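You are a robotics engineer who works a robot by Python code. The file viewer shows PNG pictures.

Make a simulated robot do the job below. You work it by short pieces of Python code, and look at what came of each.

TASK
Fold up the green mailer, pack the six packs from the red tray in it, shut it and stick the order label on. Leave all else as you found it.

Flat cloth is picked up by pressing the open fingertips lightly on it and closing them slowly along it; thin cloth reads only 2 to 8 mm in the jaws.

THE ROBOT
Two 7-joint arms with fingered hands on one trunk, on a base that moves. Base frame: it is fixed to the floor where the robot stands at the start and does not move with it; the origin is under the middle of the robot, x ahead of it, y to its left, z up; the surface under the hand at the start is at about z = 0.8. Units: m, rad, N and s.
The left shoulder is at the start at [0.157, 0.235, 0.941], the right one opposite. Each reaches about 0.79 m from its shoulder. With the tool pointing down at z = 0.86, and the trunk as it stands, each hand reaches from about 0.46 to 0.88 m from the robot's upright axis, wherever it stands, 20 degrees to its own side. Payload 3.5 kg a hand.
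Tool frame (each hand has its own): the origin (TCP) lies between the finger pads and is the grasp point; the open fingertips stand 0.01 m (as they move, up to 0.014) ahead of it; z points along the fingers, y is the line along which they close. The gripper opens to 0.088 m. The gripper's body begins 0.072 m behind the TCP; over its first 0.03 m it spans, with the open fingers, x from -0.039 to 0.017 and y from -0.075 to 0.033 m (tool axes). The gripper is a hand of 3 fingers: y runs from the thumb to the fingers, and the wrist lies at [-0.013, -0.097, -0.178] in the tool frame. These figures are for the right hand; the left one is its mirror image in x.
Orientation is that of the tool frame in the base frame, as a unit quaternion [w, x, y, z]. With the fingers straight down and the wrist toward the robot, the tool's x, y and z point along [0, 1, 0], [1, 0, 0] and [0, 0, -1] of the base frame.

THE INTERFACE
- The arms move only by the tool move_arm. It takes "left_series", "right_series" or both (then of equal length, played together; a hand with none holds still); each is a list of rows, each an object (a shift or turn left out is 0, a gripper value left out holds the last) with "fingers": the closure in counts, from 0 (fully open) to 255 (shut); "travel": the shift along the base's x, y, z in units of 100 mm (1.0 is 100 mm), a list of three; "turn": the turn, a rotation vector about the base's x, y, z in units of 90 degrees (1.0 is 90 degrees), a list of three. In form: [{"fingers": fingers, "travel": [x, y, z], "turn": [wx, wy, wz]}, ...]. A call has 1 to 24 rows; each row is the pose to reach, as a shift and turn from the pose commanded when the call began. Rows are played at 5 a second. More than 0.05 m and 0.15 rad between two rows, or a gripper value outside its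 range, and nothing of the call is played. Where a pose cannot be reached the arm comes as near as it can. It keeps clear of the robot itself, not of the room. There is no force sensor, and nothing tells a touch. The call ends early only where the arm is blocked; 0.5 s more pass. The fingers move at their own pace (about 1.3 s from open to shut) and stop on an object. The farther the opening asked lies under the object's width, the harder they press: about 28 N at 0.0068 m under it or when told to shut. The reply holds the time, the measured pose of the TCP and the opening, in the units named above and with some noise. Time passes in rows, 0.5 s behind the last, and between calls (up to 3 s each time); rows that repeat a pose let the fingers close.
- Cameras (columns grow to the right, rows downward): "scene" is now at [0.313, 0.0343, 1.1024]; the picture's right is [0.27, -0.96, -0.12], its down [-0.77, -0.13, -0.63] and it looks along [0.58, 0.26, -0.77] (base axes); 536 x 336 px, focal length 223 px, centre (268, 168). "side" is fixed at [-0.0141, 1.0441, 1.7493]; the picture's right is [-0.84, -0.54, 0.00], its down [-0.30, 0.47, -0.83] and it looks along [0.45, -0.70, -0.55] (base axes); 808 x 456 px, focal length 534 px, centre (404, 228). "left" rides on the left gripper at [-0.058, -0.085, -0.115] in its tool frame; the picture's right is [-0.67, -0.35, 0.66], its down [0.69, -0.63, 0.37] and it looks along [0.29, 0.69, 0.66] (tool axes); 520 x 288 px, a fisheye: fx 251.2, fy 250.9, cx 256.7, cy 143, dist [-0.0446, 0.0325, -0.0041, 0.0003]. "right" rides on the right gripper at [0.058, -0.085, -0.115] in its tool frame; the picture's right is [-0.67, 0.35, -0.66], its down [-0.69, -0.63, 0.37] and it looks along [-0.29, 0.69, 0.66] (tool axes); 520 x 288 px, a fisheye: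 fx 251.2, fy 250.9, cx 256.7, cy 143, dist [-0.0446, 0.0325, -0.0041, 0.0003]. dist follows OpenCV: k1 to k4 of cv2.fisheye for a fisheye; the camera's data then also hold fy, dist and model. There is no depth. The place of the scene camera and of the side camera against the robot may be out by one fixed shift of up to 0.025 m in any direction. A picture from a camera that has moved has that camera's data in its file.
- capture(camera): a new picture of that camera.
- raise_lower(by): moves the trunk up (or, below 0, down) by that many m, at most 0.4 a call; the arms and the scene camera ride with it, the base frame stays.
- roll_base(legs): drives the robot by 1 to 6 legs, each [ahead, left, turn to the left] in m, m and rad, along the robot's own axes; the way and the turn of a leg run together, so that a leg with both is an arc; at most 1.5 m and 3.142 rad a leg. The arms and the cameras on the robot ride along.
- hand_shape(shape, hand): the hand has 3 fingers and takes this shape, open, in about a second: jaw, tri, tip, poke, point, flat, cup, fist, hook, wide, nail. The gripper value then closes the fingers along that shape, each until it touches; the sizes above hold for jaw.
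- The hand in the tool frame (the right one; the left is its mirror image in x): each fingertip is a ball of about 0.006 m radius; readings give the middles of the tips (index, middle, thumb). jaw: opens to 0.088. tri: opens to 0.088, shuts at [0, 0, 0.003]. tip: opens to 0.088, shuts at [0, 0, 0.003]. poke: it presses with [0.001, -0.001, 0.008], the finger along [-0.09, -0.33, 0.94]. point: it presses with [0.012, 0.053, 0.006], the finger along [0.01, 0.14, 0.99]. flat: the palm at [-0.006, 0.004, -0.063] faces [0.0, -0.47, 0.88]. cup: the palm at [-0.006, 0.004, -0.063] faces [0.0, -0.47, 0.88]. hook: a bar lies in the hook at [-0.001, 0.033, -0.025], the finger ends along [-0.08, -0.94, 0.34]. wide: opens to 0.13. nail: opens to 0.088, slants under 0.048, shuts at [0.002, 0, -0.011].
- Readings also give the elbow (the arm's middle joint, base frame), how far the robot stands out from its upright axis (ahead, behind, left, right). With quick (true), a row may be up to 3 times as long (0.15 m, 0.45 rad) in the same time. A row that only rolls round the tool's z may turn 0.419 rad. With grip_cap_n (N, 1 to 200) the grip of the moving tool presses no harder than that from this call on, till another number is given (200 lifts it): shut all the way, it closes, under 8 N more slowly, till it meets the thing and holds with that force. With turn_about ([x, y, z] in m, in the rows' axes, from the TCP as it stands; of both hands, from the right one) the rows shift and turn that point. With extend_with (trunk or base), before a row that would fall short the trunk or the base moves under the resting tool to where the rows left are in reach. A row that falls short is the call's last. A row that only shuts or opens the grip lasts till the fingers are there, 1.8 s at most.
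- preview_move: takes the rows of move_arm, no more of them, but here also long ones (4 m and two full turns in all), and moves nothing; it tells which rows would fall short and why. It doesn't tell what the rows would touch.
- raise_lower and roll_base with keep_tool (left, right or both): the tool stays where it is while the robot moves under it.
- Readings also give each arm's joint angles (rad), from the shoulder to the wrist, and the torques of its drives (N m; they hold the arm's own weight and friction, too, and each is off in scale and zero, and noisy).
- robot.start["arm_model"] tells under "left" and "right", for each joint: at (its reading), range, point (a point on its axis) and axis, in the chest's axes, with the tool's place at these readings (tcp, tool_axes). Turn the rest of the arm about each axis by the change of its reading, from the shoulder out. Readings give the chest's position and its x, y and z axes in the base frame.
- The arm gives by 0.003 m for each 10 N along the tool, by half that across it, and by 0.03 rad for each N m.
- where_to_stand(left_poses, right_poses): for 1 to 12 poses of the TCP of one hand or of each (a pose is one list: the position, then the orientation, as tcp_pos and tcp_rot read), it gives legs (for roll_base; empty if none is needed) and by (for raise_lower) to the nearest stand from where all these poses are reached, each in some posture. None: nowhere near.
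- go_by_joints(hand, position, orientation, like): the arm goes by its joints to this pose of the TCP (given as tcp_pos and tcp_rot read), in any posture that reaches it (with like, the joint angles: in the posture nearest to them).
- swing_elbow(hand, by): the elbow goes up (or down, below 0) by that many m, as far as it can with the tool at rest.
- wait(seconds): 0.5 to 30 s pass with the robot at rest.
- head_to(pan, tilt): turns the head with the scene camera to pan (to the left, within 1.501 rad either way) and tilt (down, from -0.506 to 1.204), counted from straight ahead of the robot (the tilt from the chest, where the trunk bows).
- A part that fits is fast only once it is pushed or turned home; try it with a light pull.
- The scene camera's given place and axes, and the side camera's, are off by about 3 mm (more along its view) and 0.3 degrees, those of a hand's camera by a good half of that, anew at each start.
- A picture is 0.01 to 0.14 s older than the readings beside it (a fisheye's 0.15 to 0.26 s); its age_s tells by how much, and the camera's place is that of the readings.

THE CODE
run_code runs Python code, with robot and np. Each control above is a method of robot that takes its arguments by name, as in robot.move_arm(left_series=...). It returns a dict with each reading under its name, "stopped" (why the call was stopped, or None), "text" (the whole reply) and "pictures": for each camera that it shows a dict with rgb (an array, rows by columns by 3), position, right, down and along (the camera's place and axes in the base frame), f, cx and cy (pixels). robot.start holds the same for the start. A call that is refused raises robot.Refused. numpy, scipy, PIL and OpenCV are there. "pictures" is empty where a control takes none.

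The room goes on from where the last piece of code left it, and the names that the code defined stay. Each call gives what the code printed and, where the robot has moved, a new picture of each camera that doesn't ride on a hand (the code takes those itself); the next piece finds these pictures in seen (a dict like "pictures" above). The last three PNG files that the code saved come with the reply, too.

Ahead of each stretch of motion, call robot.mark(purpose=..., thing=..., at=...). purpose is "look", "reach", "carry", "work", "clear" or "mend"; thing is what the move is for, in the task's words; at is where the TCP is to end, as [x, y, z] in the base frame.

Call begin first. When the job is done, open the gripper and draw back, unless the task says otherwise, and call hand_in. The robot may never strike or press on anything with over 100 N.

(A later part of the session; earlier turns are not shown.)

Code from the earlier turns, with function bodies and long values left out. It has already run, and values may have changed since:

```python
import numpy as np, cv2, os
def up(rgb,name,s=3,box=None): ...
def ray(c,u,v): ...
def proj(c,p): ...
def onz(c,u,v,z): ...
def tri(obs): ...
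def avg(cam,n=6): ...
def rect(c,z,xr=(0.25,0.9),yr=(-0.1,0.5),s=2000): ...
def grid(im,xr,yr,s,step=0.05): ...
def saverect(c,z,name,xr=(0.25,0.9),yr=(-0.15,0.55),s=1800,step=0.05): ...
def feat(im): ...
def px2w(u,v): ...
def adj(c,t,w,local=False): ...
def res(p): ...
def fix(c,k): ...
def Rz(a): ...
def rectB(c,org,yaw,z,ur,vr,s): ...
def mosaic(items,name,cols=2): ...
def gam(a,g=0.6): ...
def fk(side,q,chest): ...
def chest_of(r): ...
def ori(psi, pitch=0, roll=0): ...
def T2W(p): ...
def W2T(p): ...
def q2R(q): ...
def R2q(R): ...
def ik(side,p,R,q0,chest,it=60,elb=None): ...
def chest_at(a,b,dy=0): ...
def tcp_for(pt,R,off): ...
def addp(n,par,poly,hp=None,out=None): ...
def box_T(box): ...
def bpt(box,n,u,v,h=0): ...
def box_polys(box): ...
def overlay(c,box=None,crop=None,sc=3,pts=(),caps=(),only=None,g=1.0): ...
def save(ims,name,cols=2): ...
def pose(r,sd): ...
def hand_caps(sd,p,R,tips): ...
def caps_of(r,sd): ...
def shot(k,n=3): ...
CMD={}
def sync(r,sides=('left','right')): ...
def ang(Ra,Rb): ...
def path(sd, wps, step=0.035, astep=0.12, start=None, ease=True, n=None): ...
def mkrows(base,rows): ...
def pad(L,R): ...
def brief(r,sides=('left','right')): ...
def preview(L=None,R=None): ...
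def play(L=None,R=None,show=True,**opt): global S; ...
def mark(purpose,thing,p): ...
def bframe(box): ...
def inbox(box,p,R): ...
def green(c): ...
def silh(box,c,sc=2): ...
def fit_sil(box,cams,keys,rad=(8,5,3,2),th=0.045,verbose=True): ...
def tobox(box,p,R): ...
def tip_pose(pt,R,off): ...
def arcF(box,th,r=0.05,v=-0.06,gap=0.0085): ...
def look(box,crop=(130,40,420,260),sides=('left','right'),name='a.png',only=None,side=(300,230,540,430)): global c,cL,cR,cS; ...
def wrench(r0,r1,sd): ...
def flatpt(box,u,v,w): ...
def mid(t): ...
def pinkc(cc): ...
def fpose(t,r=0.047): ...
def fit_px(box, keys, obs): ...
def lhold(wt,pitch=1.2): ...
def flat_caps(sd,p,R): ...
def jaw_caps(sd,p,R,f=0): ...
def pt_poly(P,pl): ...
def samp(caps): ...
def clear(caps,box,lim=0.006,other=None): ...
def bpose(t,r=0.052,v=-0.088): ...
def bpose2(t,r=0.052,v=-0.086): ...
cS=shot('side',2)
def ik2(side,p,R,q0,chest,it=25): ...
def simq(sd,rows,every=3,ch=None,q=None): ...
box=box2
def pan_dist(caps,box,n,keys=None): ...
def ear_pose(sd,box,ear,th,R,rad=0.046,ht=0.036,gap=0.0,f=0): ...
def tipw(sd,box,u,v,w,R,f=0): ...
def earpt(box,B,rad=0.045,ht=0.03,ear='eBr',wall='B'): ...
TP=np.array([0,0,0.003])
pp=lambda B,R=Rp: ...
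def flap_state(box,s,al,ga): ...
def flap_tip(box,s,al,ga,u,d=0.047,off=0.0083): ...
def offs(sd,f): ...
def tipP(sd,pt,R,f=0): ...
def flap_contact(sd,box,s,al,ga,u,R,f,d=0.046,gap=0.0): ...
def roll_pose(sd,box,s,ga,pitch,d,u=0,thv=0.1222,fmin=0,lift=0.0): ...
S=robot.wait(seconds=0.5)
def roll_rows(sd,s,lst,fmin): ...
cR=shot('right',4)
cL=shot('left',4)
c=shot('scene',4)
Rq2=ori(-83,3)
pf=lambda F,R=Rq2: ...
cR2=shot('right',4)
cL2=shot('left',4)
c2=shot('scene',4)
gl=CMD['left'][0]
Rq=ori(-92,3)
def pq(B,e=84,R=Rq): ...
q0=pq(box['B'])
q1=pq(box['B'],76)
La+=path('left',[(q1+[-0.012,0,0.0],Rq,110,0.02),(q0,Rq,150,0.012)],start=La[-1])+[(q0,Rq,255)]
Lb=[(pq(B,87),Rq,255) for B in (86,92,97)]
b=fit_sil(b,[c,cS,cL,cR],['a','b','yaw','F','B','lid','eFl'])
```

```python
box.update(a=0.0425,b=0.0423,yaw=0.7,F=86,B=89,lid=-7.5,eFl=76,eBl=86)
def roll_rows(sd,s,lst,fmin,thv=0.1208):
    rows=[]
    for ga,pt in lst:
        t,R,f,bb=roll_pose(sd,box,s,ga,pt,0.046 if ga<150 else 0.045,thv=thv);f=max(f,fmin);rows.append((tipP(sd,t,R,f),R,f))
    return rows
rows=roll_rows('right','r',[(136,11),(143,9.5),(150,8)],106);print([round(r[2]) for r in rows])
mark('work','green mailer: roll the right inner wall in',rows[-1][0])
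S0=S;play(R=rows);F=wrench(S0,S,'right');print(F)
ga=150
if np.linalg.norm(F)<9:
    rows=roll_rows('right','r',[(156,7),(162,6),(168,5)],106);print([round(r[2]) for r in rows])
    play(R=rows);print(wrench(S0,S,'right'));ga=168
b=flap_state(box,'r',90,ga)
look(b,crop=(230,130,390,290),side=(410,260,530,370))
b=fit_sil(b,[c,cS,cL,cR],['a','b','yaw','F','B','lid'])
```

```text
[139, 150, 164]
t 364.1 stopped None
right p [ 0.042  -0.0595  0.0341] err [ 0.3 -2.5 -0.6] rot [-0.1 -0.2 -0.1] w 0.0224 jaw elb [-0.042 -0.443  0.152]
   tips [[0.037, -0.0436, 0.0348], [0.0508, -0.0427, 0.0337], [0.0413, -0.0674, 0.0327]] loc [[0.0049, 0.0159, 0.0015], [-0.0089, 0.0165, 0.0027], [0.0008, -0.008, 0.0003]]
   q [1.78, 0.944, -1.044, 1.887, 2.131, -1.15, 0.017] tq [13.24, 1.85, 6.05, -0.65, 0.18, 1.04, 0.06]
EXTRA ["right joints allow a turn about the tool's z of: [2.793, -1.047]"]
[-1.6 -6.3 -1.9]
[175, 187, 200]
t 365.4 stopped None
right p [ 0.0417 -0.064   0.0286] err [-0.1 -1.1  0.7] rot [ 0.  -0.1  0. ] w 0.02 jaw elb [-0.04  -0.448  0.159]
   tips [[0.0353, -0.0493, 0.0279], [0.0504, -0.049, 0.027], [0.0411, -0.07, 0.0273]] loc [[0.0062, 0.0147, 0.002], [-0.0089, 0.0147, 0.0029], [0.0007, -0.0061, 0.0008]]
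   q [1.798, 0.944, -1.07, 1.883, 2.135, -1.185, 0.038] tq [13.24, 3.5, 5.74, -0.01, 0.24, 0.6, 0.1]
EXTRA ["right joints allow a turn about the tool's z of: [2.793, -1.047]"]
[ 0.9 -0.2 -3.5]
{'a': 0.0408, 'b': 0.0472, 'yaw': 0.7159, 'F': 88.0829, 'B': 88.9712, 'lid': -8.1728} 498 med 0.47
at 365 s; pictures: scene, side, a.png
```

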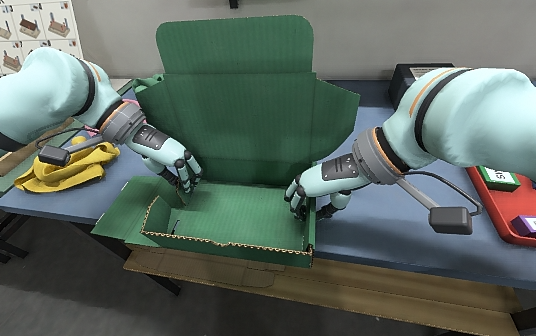

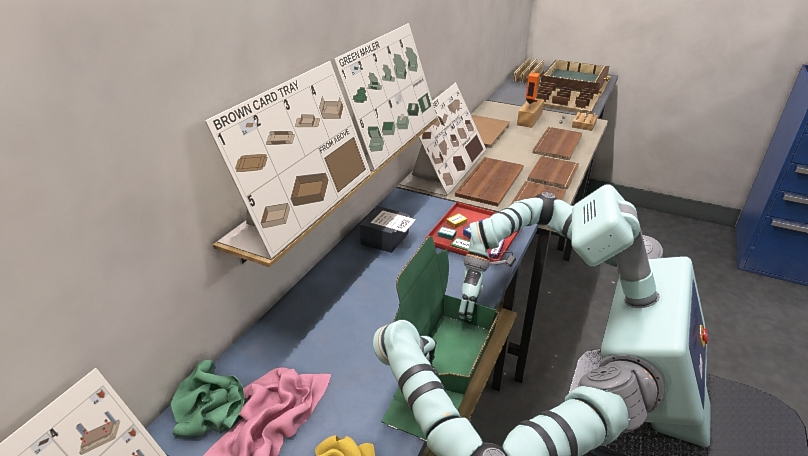

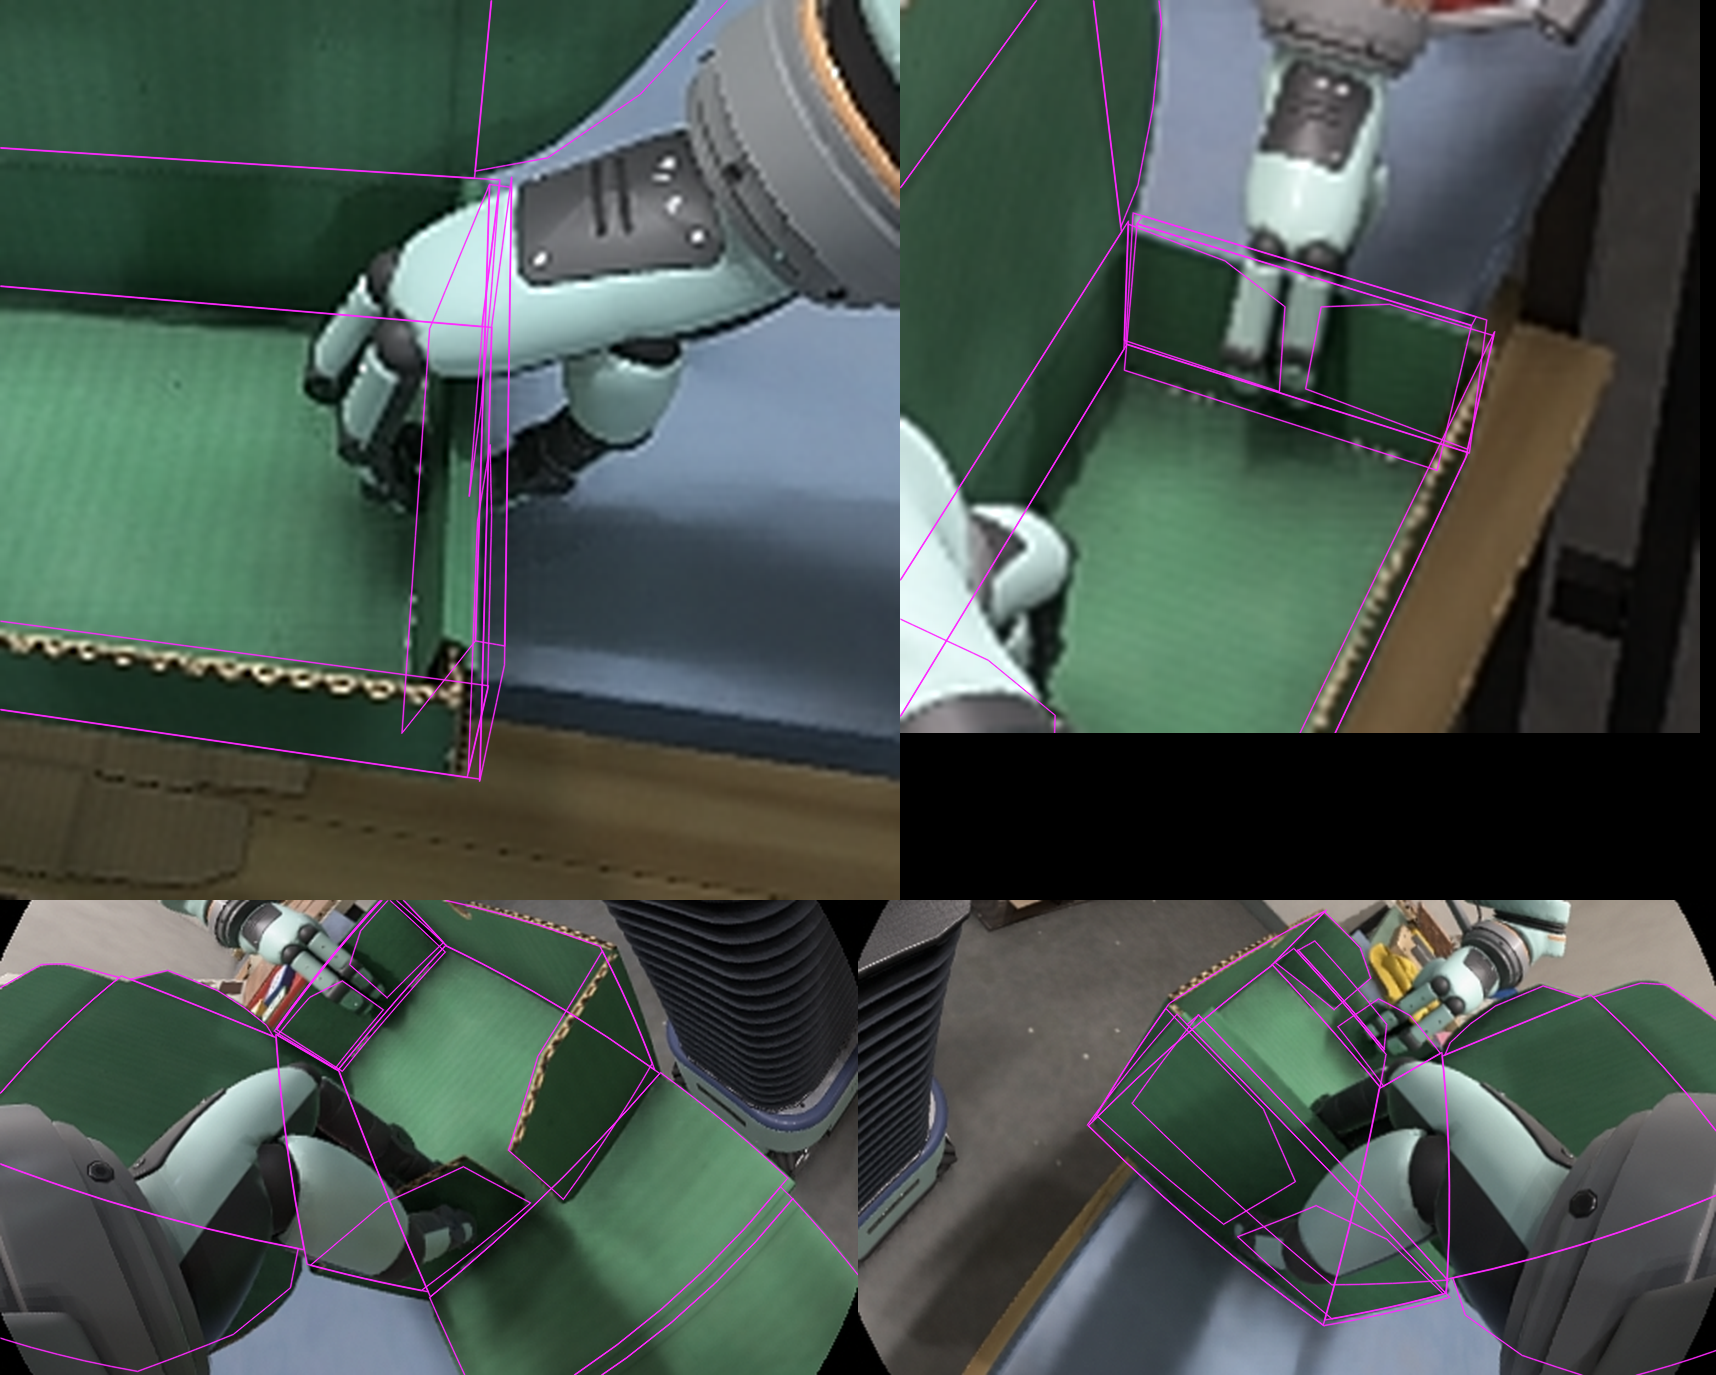

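```python
box.update(a=0.0412,b=0.047,yaw=0.7,F=87.5,B=89,lid=-8,Tr=85,Ir=90)
pr,Rr_=CMD['right'];Rn=ori(90.7,2)
pn=np.array([pr[0],box['b']-0.1105,pr[2]-0.001])
mark('work','green mailer: press the right inner wall home',pn)
play(R=[(pn,Rn,230),(pn,Rn,255)],grip_cap_n=25)
print(S['text'].split('\n')[-3:])
b=dict(box,Tr=90,Ir=90)
look(b,crop=(230,130,390,290),side=(410,260,530,370),only=['floor','F','B'])
b=fit_sil(b,[c,cS,cL,cR],['a','b','yaw','F','B','lid'])
save([overlay(cL,None,(160,0,300,110),6,g=0.5),overlay(c,None,(270,170,340,275),7,g=0.55),overlay(cR,None,(150,30,290,150),6,g=0.6),overlay(cS,None,(425,280,510,345),9,g=0.5)],'b.png')
```

```text
t 366.4 stopped None
right p [ 0.0421 -0.0639  0.0261] err [ 0.4 -0.4 -0.8] rot [ 0.2  0.1 -0.1] w 0.0128 jaw elb [-0.038 -0.441  0.161]
   tips [[0.0338, -0.0529, 0.0247], [0.0512, -0.0521, 0.0245], [0.0414, -0.0675, 0.0257]] loc [[0.0082, 0.011, 0.0018], [-0.0092, 0.0116, 0.002], [0.0008, -0.0036, 0.0003]]
   q [1.833, 0.93, -1.096, 1.864, 2.147, -1.229, 0.066] tq [12.44, 2.44, 5.4, 0.22, 0.36, 0.51, 0.11]
EXTRA ["right joints allow a turn about the tool's z of: [2.618, -1.047]"]
['chest position: [-0.0032, 0.0491, 0.9521]', 'chest axes: [[0.9055, 0.1041, -0.4113], [-0.1143, 0.9934, -0.0002], [0.4086, 0.0472, 0.9115]]', 'head pan, tilt: [0.201, 0.401]']
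{'a': 0.0409, 'b': 0.0473, 'yaw': 1.0487, 'F': 87.6552, 'B': 88.5489, 'lid': -7.2353} 521 med 0.52
at 366 s; pictures: scene, side, a.png, b.png
```

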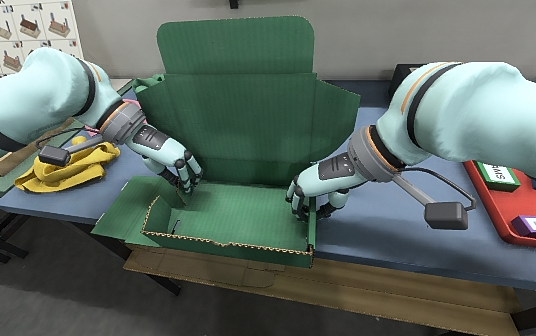

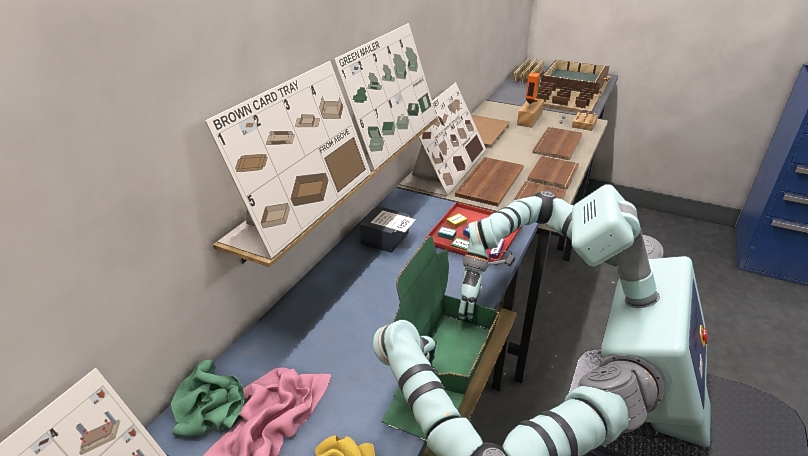

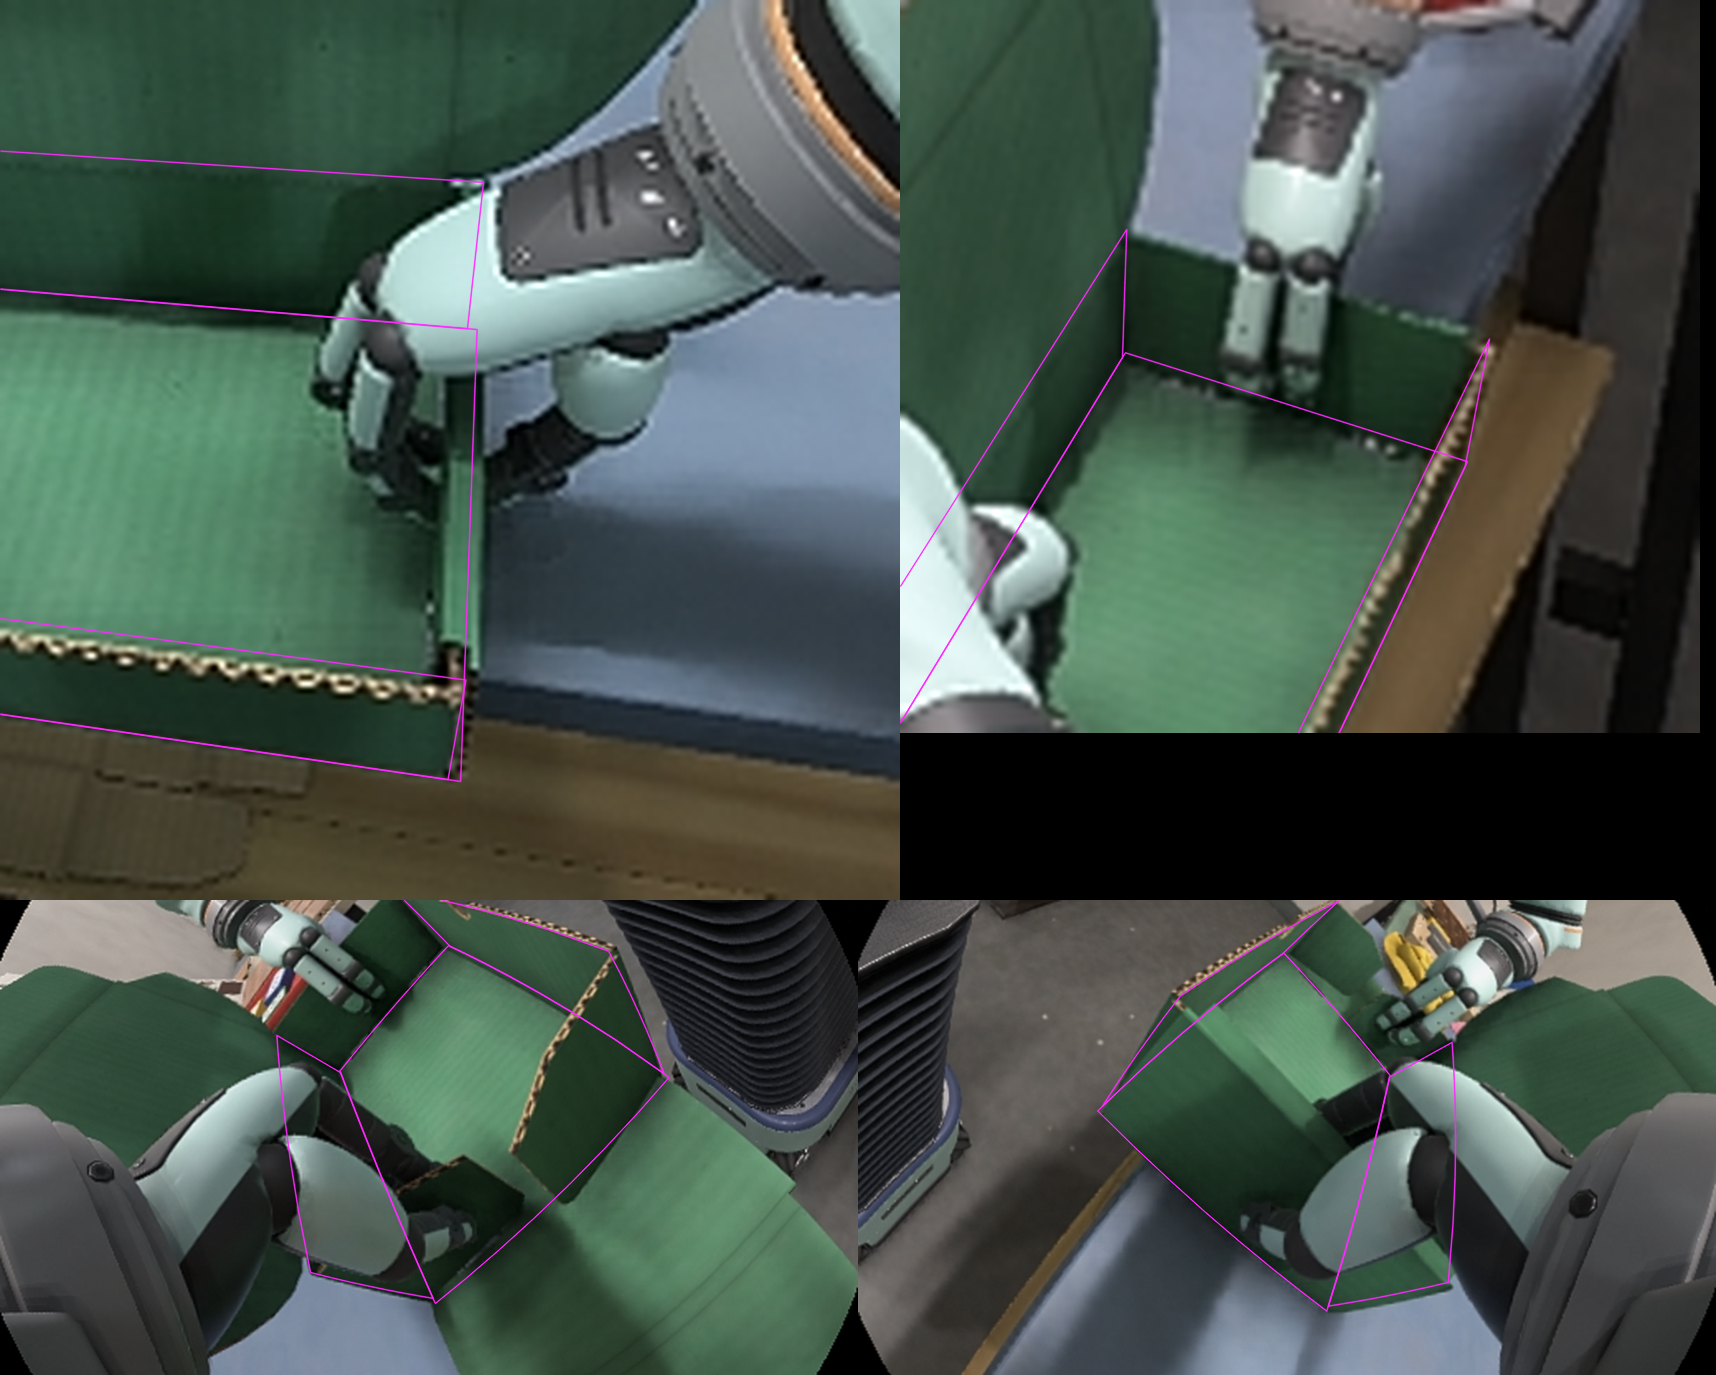

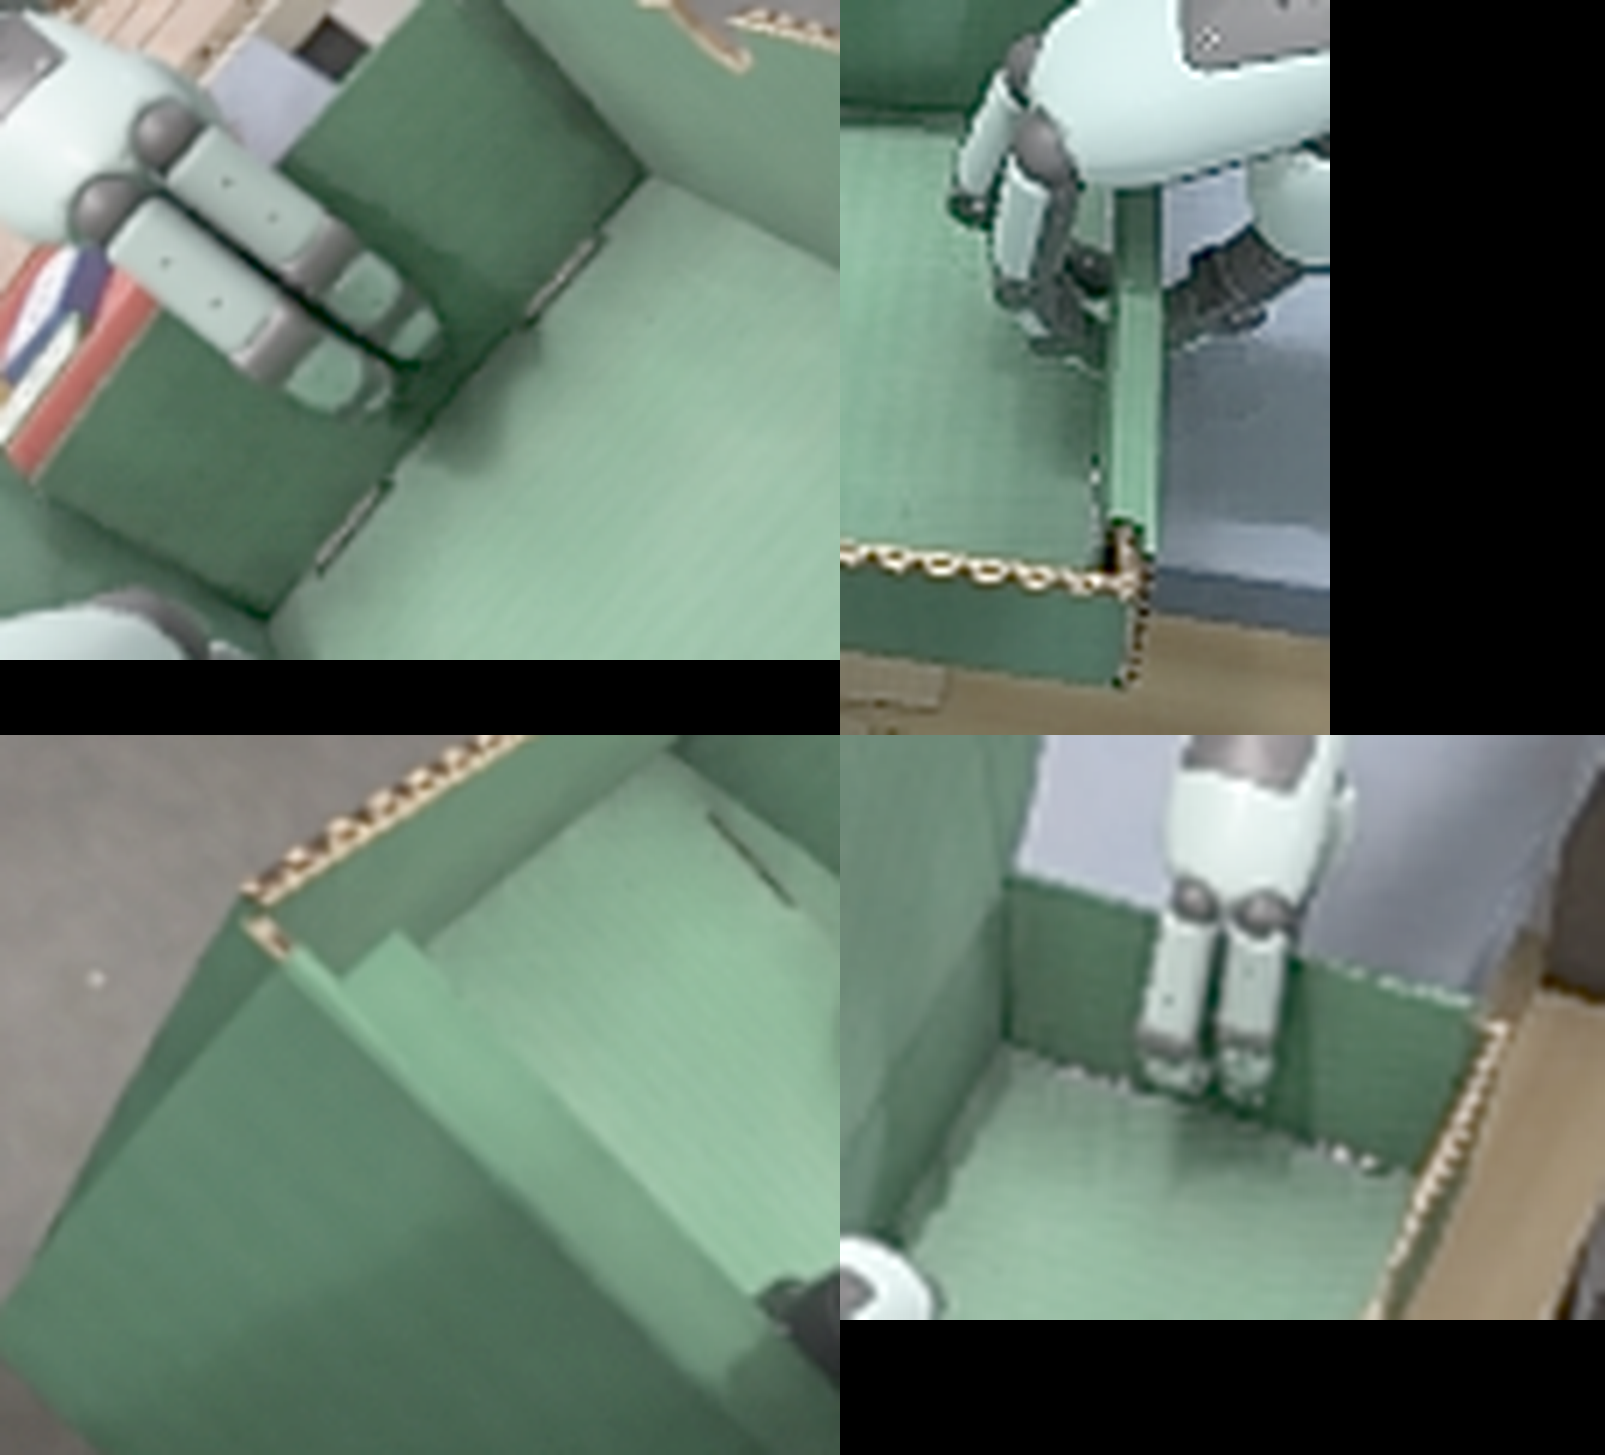

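```python
box.update(a=0.041,b=0.0473,yaw=0.95)
pr,Rr_=CMD['right'];S0=S
rows=[(np.array([pr[0],pr[1],w]),ori(90.9,pt),255) for w,pt in [(0.022,4),(0.017,6),(0.013,8),(0.010,9)]]
mark('work','green mailer: press the right inner wall down',rows[-1][0])
play(R=rows);print(wrench(S0,S,'right'));print(S['text'])
def zoomR():
    global c,cS,cL,cR
    c=shot('scene');cS=shot('side');cL=shot('left',3);cR=shot('right',3)
    save([overlay(cL,None,(160,0,300,110),6,g=0.5),overlay(c,None,(270,170,340,275),7,g=0.55),overlay(cR,None,(150,30,330,200),4.3,g=0.6),overlay(cS,None,(425,280,510,345),9,g=0.5)],'b.png')
zoomR()
```

```text
t 367.6 stopped None
right p [ 0.0415 -0.0654  0.0219] err [-0.3 -1.9 11.9] rot [ 0.4 -0.3 -0.2] w 0.0128 jaw elb [-0.048 -0.456  0.139]
   tips [[0.0331, -0.0544, 0.0219], [0.0509, -0.0528, 0.0231], [0.0407, -0.0689, 0.021]] loc [[0.0082, 0.011, 0.0018], [-0.0096, 0.0125, 0.0009], [0.0008, -0.0036, 0.0003]]
   q [1.717, 0.958, -1.03, 1.897, 2.105, -1.114, -0.031] tq [3.14, 0.44, -3.73, 0.75, -0.47, -1.83, -0.11]
EXTRA ["right joints allow a turn about the tool's z of: [2.793, -1.222]"]
[ 0.8 -2.2 23.7]
time_s: 367.6
left_tcp_pos: [0.4063, 0.33, 0.8334]
left_tcp_rot: [0.027, 0.999, 0.044, 0.003]
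left_grip_width: 0.0
left_shape: jaw
left_fingertips: [[-0.0049, 0.0031, 0.0043], [0.0088, 0.0033, 0.0024], [-0.0016, -0.0071, 0.0023]]
left_joint angles: [1.461, 1.491, -0.826, 1.785, 2.67, -1.513, -0.534]
left_joint torques: [6.61, 3.47, 2.21, 0.99, 0.16, -0.34, 0.03]
left_elbow: [0.1505, 0.5622, 0.9665]
right_tcp_pos: [0.4067, 0.1098, 0.8219]
right_tcp_rot: [-0.003, -0.064, 0.995, 0.082]
right_grip_width: 0.0128
right_shape: jaw
right_fingertips: [[0.0082, 0.011, 0.0018], [-0.0096, 0.0125, 0.0009], [0.0008, -0.0036, 0.0003]]
right_joint angles: [1.717, 0.958, -1.03, 1.897, 2.105, -1.114, -0.031]
right_joint torques: [3.14, 0.44, -3.73, 0.75, -0.47, -1.83, -0.11]
right_elbow: [0.3627, -0.2884, 0.9395]
right joints allow a turn about the tool's z of: [2.793, -1.222]
trunk travel left (down, up): [-0.051, 0.403]
robot x, y, heading: [-0.0984, 0.0364, 0.112]
stands out: [0.609, 0.252, 0.558, 0.44]
chest position: [-0.0052, 0.0484, 0.9523]
chest axes: [[0.9067, 0.1045, -0.4086], [-0.1142, 0.9935, 0.0006], [0.406, 0.0462, 0.9127]]
head pan, tilt: [0.201, 0.401]
at 368 s; pictures: scene, side, b.png
```

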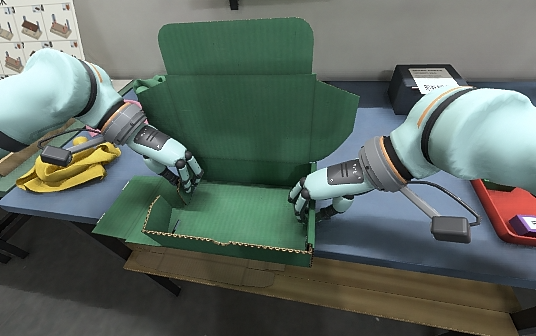

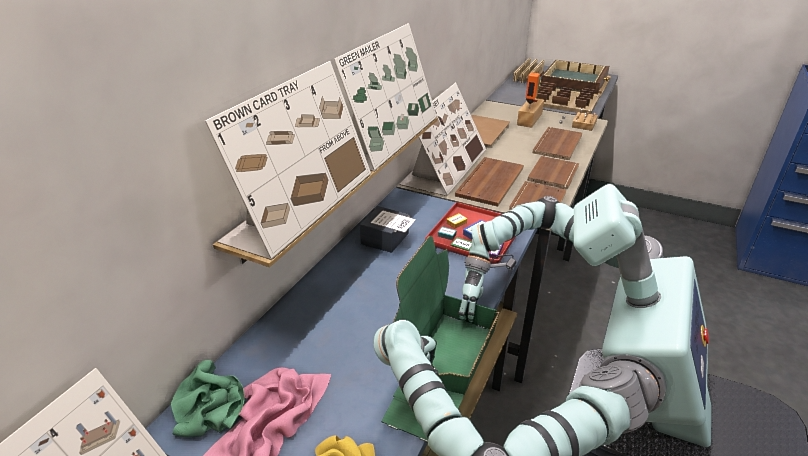

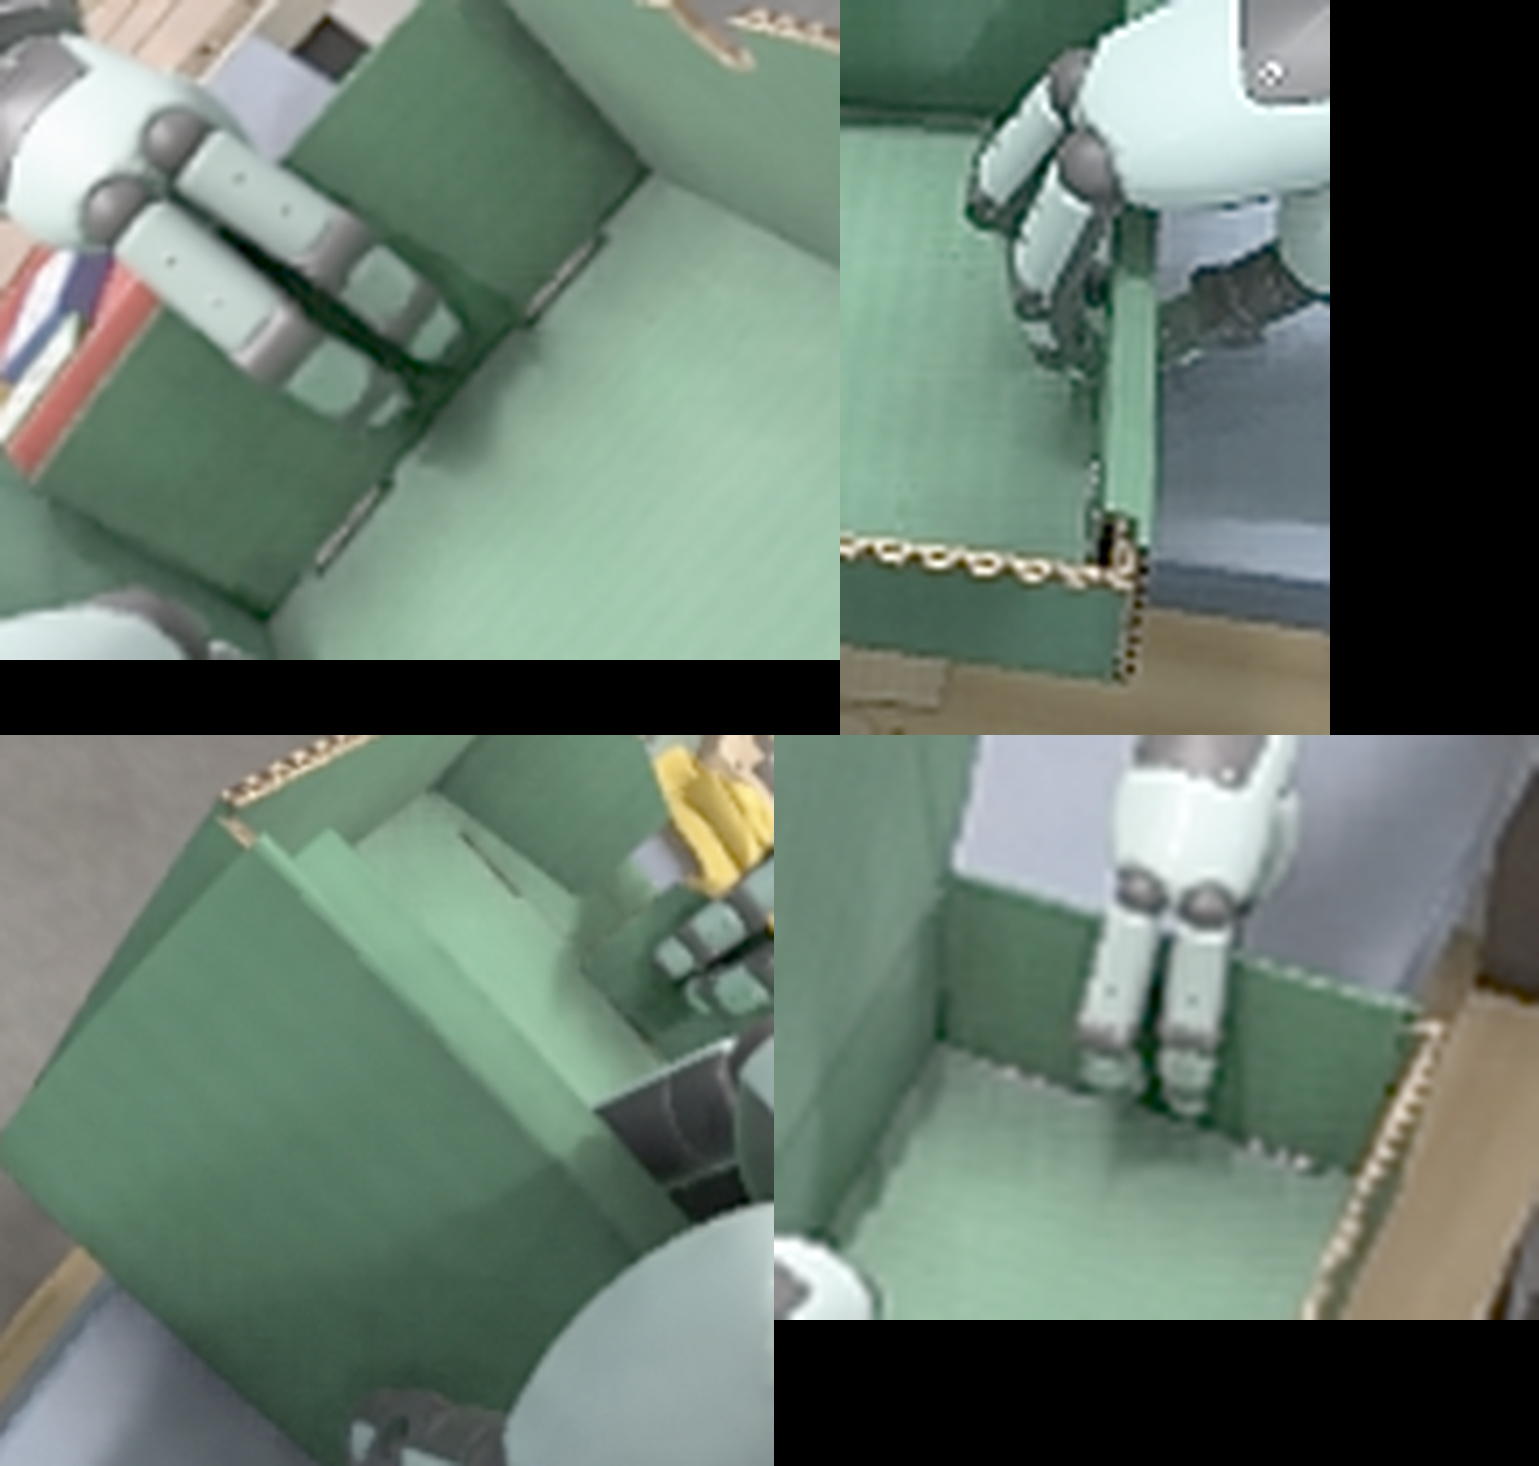

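```python
box.update(a=0.0415,b=0.0473,yaw=0.95,Tr=72,Ir=108)
oth=jaw_caps('right',pose(S,'right')[0],ori(90.9,2),232)
pl,Rl_=CMD['left']
def bp(u,v,w):
    o,Rb=bframe(box);p=o+Rb@np.array([u,v,0.]);p[2]=w;return p
for roll in (-10,10):
    Rt=ori(-82,0,roll);print(roll,np.round(Rt@[0,0,-1],2))
Rt=ori(-82,0,10) if (ori(-82,0,10)@[0,0,-1])[0]<0 else ori(-82,0,-10)
top=lambda w:tip_pose(bp(-0.05,-0.110,w),Rt,[0.001,0,0.003])[0]
La=[(pl+[0.001,0,0.003],Rl_,255),(pl+[0.001,0,0.003],Rl_,165)]
La+=path('left',[(pl+[-0.002,0,0.03],Rl_,165,0.025),(pl+[-0.02,-0.025,0.066],ori(-88,2),180,0.035),(top(0.105)+[-0.002,0.07,0],Rt,255,0.04),(top(0.098),Rt,255,0.03),(top(0.084),Rt,255,0.012)],start=La[-1])
for p,R,f in La: print(np.round(tobox(box,p,R)[0],3),round(f),clear(jaw_caps('left',p,R,f),dict(box,eFl=76),0.006,oth))
Lb=[(top(w),Rt,255) for w in (0.077,0.071,0.066,0.062)]
print(clear(jaw_caps('left',top(0.0745),Rt,255),box,0.006,oth))
simq('left',La+Lb,4);r=preview(L=La+Lb)
```

```text
-10 [0.17 0.02 0.98]
10 [-0.17 -0.02  0.98]
[0.028 0.108 0.03 ] 255 wrist-Dl:3 i2-eBl:6 m2-eBl:5 th2-eBl:-8
[0.028 0.108 0.03 ] 165 wrist-Dl:3
[0.027 0.108 0.039] 165 wrist-Dl:5
[0.024 0.107 0.061] 167 
[0.01  0.088 0.09 ] 178 
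[-0.008  0.061  0.098] 197 
[-0.03   0.024  0.103] 218 
[-0.048 -0.016  0.106] 240 
[-0.052 -0.051  0.106] 255 
[-0.052 -0.089  0.104] 255 m2-o.i1:15
[-0.051 -0.11   0.1  ] 255 
[-0.051 -0.11   0.091] 255 
[-0.051 -0.11   0.085] 255 
i2-eFr:4 i2-Sr:-1 i2-Tr:-1 i2-Ir:4 m2-eFr:5 m2-Sr:0 m2-Tr:-1 m2-Ir:3 th2-Sr:5 th2-Tr:-1 th2-Ir:-1
0 [0.067 0.155 0.032] 0.0001 [ 1.46  1.47 -0.83  1.76  2.68 -1.53 -0.55] [[-0.158, 0.412, 0.167], [0.084, 0.261, 0.204]]
4 [0.05  0.136 0.092] 0.0 [ 1.61  1.51 -0.83  1.83  2.71 -1.57 -0.33] [[-0.16, 0.41, 0.193], [0.06, 0.239, 0.266]]
8 [-0.01  -0.004  0.108] 0.0 [ 1.89  1.3  -0.92  2.23  2.18 -1.33  0.34] [[-0.104, 0.361, 0.216], [-0.042, 0.089, 0.285]]
12 [-0.008 -0.064  0.087] 0.0001 [ 1.94  1.09 -1.02  2.19  1.99 -1.32  0.51] [[-0.063, 0.311, 0.209], [-0.04, 0.03, 0.264]]
16 [-0.008 -0.064  0.065] 0.0 [ 1.89  1.08 -1.03  2.21  1.92 -1.29  0.51] [[-0.062, 0.312, 0.195], [-0.04, 0.03, 0.242]]
PREVIEW 17 every row is in reach
left fingertips at the last pose, as now bent (base frame): [[0.354, 0.1, 0.86], [0.367, 0.104, 0.864], [0.355, 0.111, 0.862]]
at 368 s; pictures: scene, side
```

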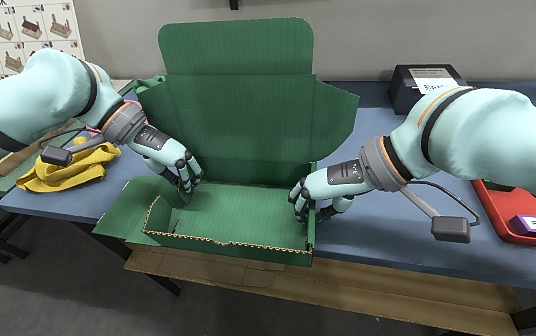

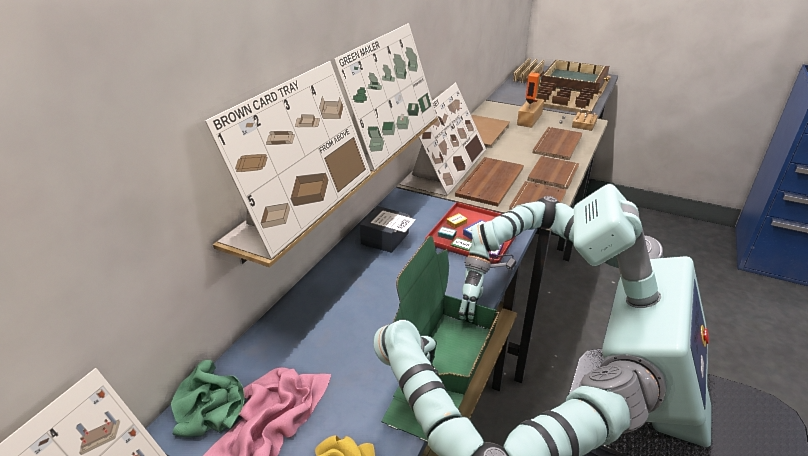

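```python
pr,Rr_=CMD['right']
rows=[(np.array([pr[0],pr[1]-0.0005,w]),ori(90.9,pt),255) for w,pt in [(0.0105,4.5),(0.012,0)]]
play(R=rows);print(wrench(S0,S,'right'))
cL0=cL;zoomR()
save([overlay(cL0,None,(200,25,280,110),9,g=0.5),overlay(cL,None,(200,25,280,110),9,g=0.5),overlay(cR,None,(170,30,290,140),6,g=0.6),overlay(c,None,(285,205,335,265),11,g=0.55)],'b.png')
```

```text
t 368.5 stopped None
right p [ 0.0431 -0.0644  0.0205] err [ 1.3 -0.4  8.5] rot [ 0.2  0.1 -0.2] w 0.013 jaw elb [-0.034 -0.43   0.161]
   tips [[0.0347, -0.0541, 0.0186], [0.0517, -0.0529, 0.0198], [0.0421, -0.069, 0.0208]] loc [[0.0082, 0.0104, 0.002], [-0.0088, 0.0114, 0.0007], [0.001, -0.0046, -0.0003]]
   q [1.841, 0.911, -1.117, 1.85, 2.136, -1.25, 0.082] tq [5.96, -0.06, -1.65, 0.09, -0.46, -1.0, -0.14]
EXTRA ["right joints allow a turn about the tool's z of: [2.618, -1.047]"]
[-2.2 -4.6 19.3]
at 368 s; pictures: scene, side, b.png
```

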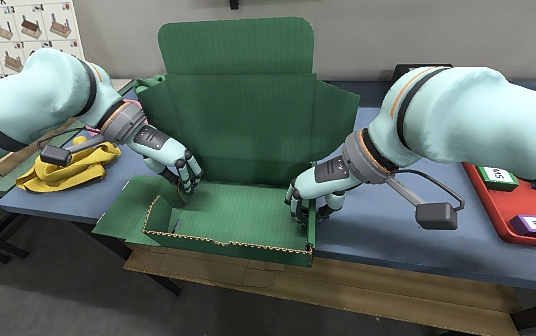

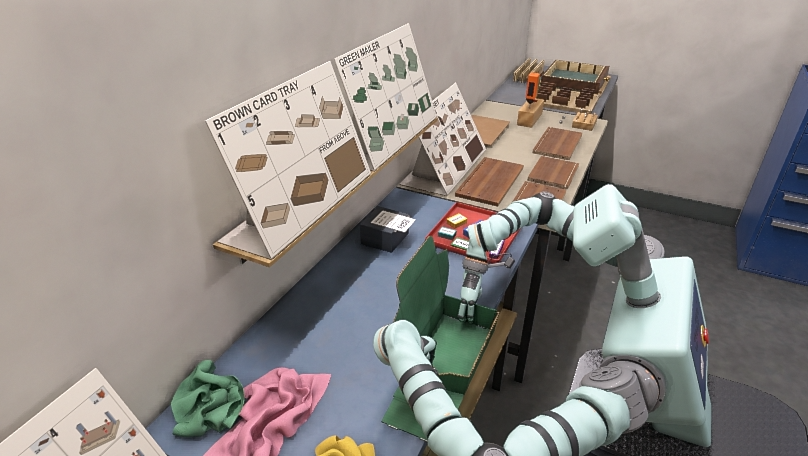

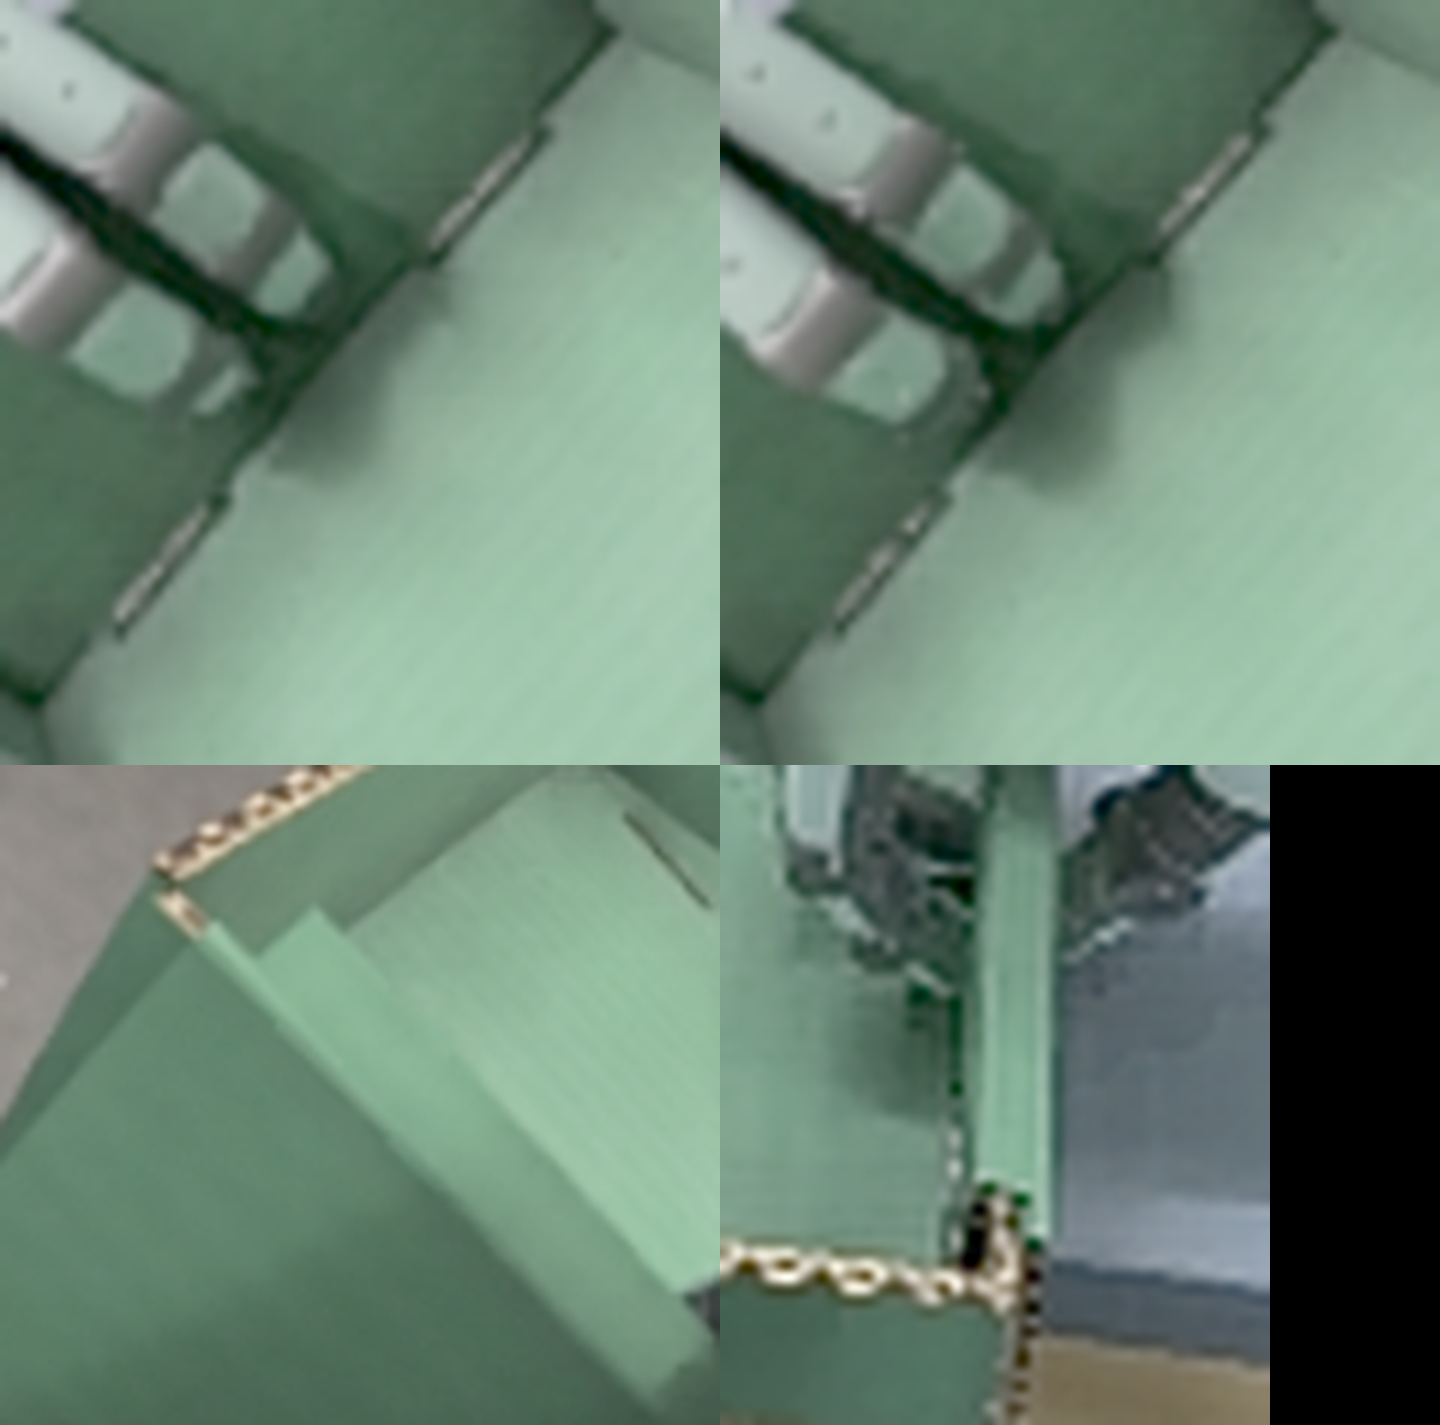

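```python
mark('work','green mailer: press the right wall top down',Lb[-1][0])
play(L=La);SL0=S
cA=shot('left',3)
play(L=Lb);print(wrench(SL0,S,'left'));brief(S,['right'])
b=dict(box,Tr=90,Ir=90,eBl=72)
look(b,crop=(230,130,390,290),side=(410,260,530,370),only=['floor','F','B'])
b=fit_sil(b,[c,cS,cL,cR],['a','b','yaw','F','B','lid'])
save([overlay(cA,None,None,1.6,g=0.5),overlay(cL,None,None,1.6,g=0.5),overlay(cR,None,(170,30,290,140),6,g=0.6),overlay(c,None,(285,195,335,265),10,g=0.55)],'b.png')
```

```text
t 373.2 stopped None
left p [-0.0086 -0.0647  0.087 ] err [-0.4 -1.   0.2] rot [-0.1  0.3 -0.1] w 0.0 jaw elb [-0.062  0.311  0.211]
   tips [[-0.014, -0.0634, 0.0852], [-0.0006, -0.0607, 0.0896], [-0.0067, -0.0749, 0.0888]] loc [[-0.0054, -0.0021, 0.0009], [0.0088, -0.0029, -0.0011], [0.0008, 0.0103, -0.0017]]
   q [1.984, 1.094, -1.023, 2.201, 2.011, -1.319, 0.529] tq [10.94, 3.06, 4.99, -1.28, -0.11, 0.33, 0.03]
EXTRA ["left joints allow a turn about the tool's z of: [1.222, -1.92]"]
t 374.4 stopped None
left p [-0.0086 -0.0676  0.0741] err [-0.5 -3.8  9.3] rot [-0.3  0.  -0.1] w 0.0 jaw elb [-0.057  0.309  0.2  ]
   tips [[-0.0126, -0.0647, 0.0731], [-0.001, -0.0616, 0.0782], [-0.0054, -0.0752, 0.076]] loc [[-0.0037, -0.0034, 0.0003], [0.0089, -0.0048, -0.0026], [0.0024, 0.008, -0.0015]]
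   q [1.948, 1.084, -1.033, 2.213, 1.955, -1.295, 0.531] tq [2.8, 2.18, -3.9, 1.12, 0.86, -2.05, -0.17]
EXTRA ["left joints allow a turn about the tool's z of: [1.222, -1.92]"]
[ 0.1 -3.9 23.8]
t 374.4 stopped None
right p [ 0.0428 -0.0644  0.0201] err [ 1.  -0.4  8.1] rot [ 0.2 -0.  -0.3] w 0.0129 jaw elb [-0.032 -0.432  0.158]
   tips [[0.0346, -0.0539, 0.0177], [0.0535, -0.053, 0.0186], [0.0418, -0.0691, 0.0204]] loc [[0.0081, 0.0106, 0.0024], [-0.0108, 0.0113, 0.0015], [0.001, -0.0046, -0.0003]]
   q [1.854, 0.911, -1.115, 1.852, 2.138, -1.253, 0.089] tq [6.0, 2.47, -1.55, 0.37, -0.17, -1.62, -0.21]
EXTRA ["left joints allow a turn about the tool's z of: [1.222, -1.92]"]
{'a': 0.0405, 'b': 0.0488, 'yaw': 1.2604, 'F': 82.6707, 'B': 90.0321, 'lid': -8.7194} 425 med 0.43
at 374 s; pictures: scene, side, a.png, b.png
```

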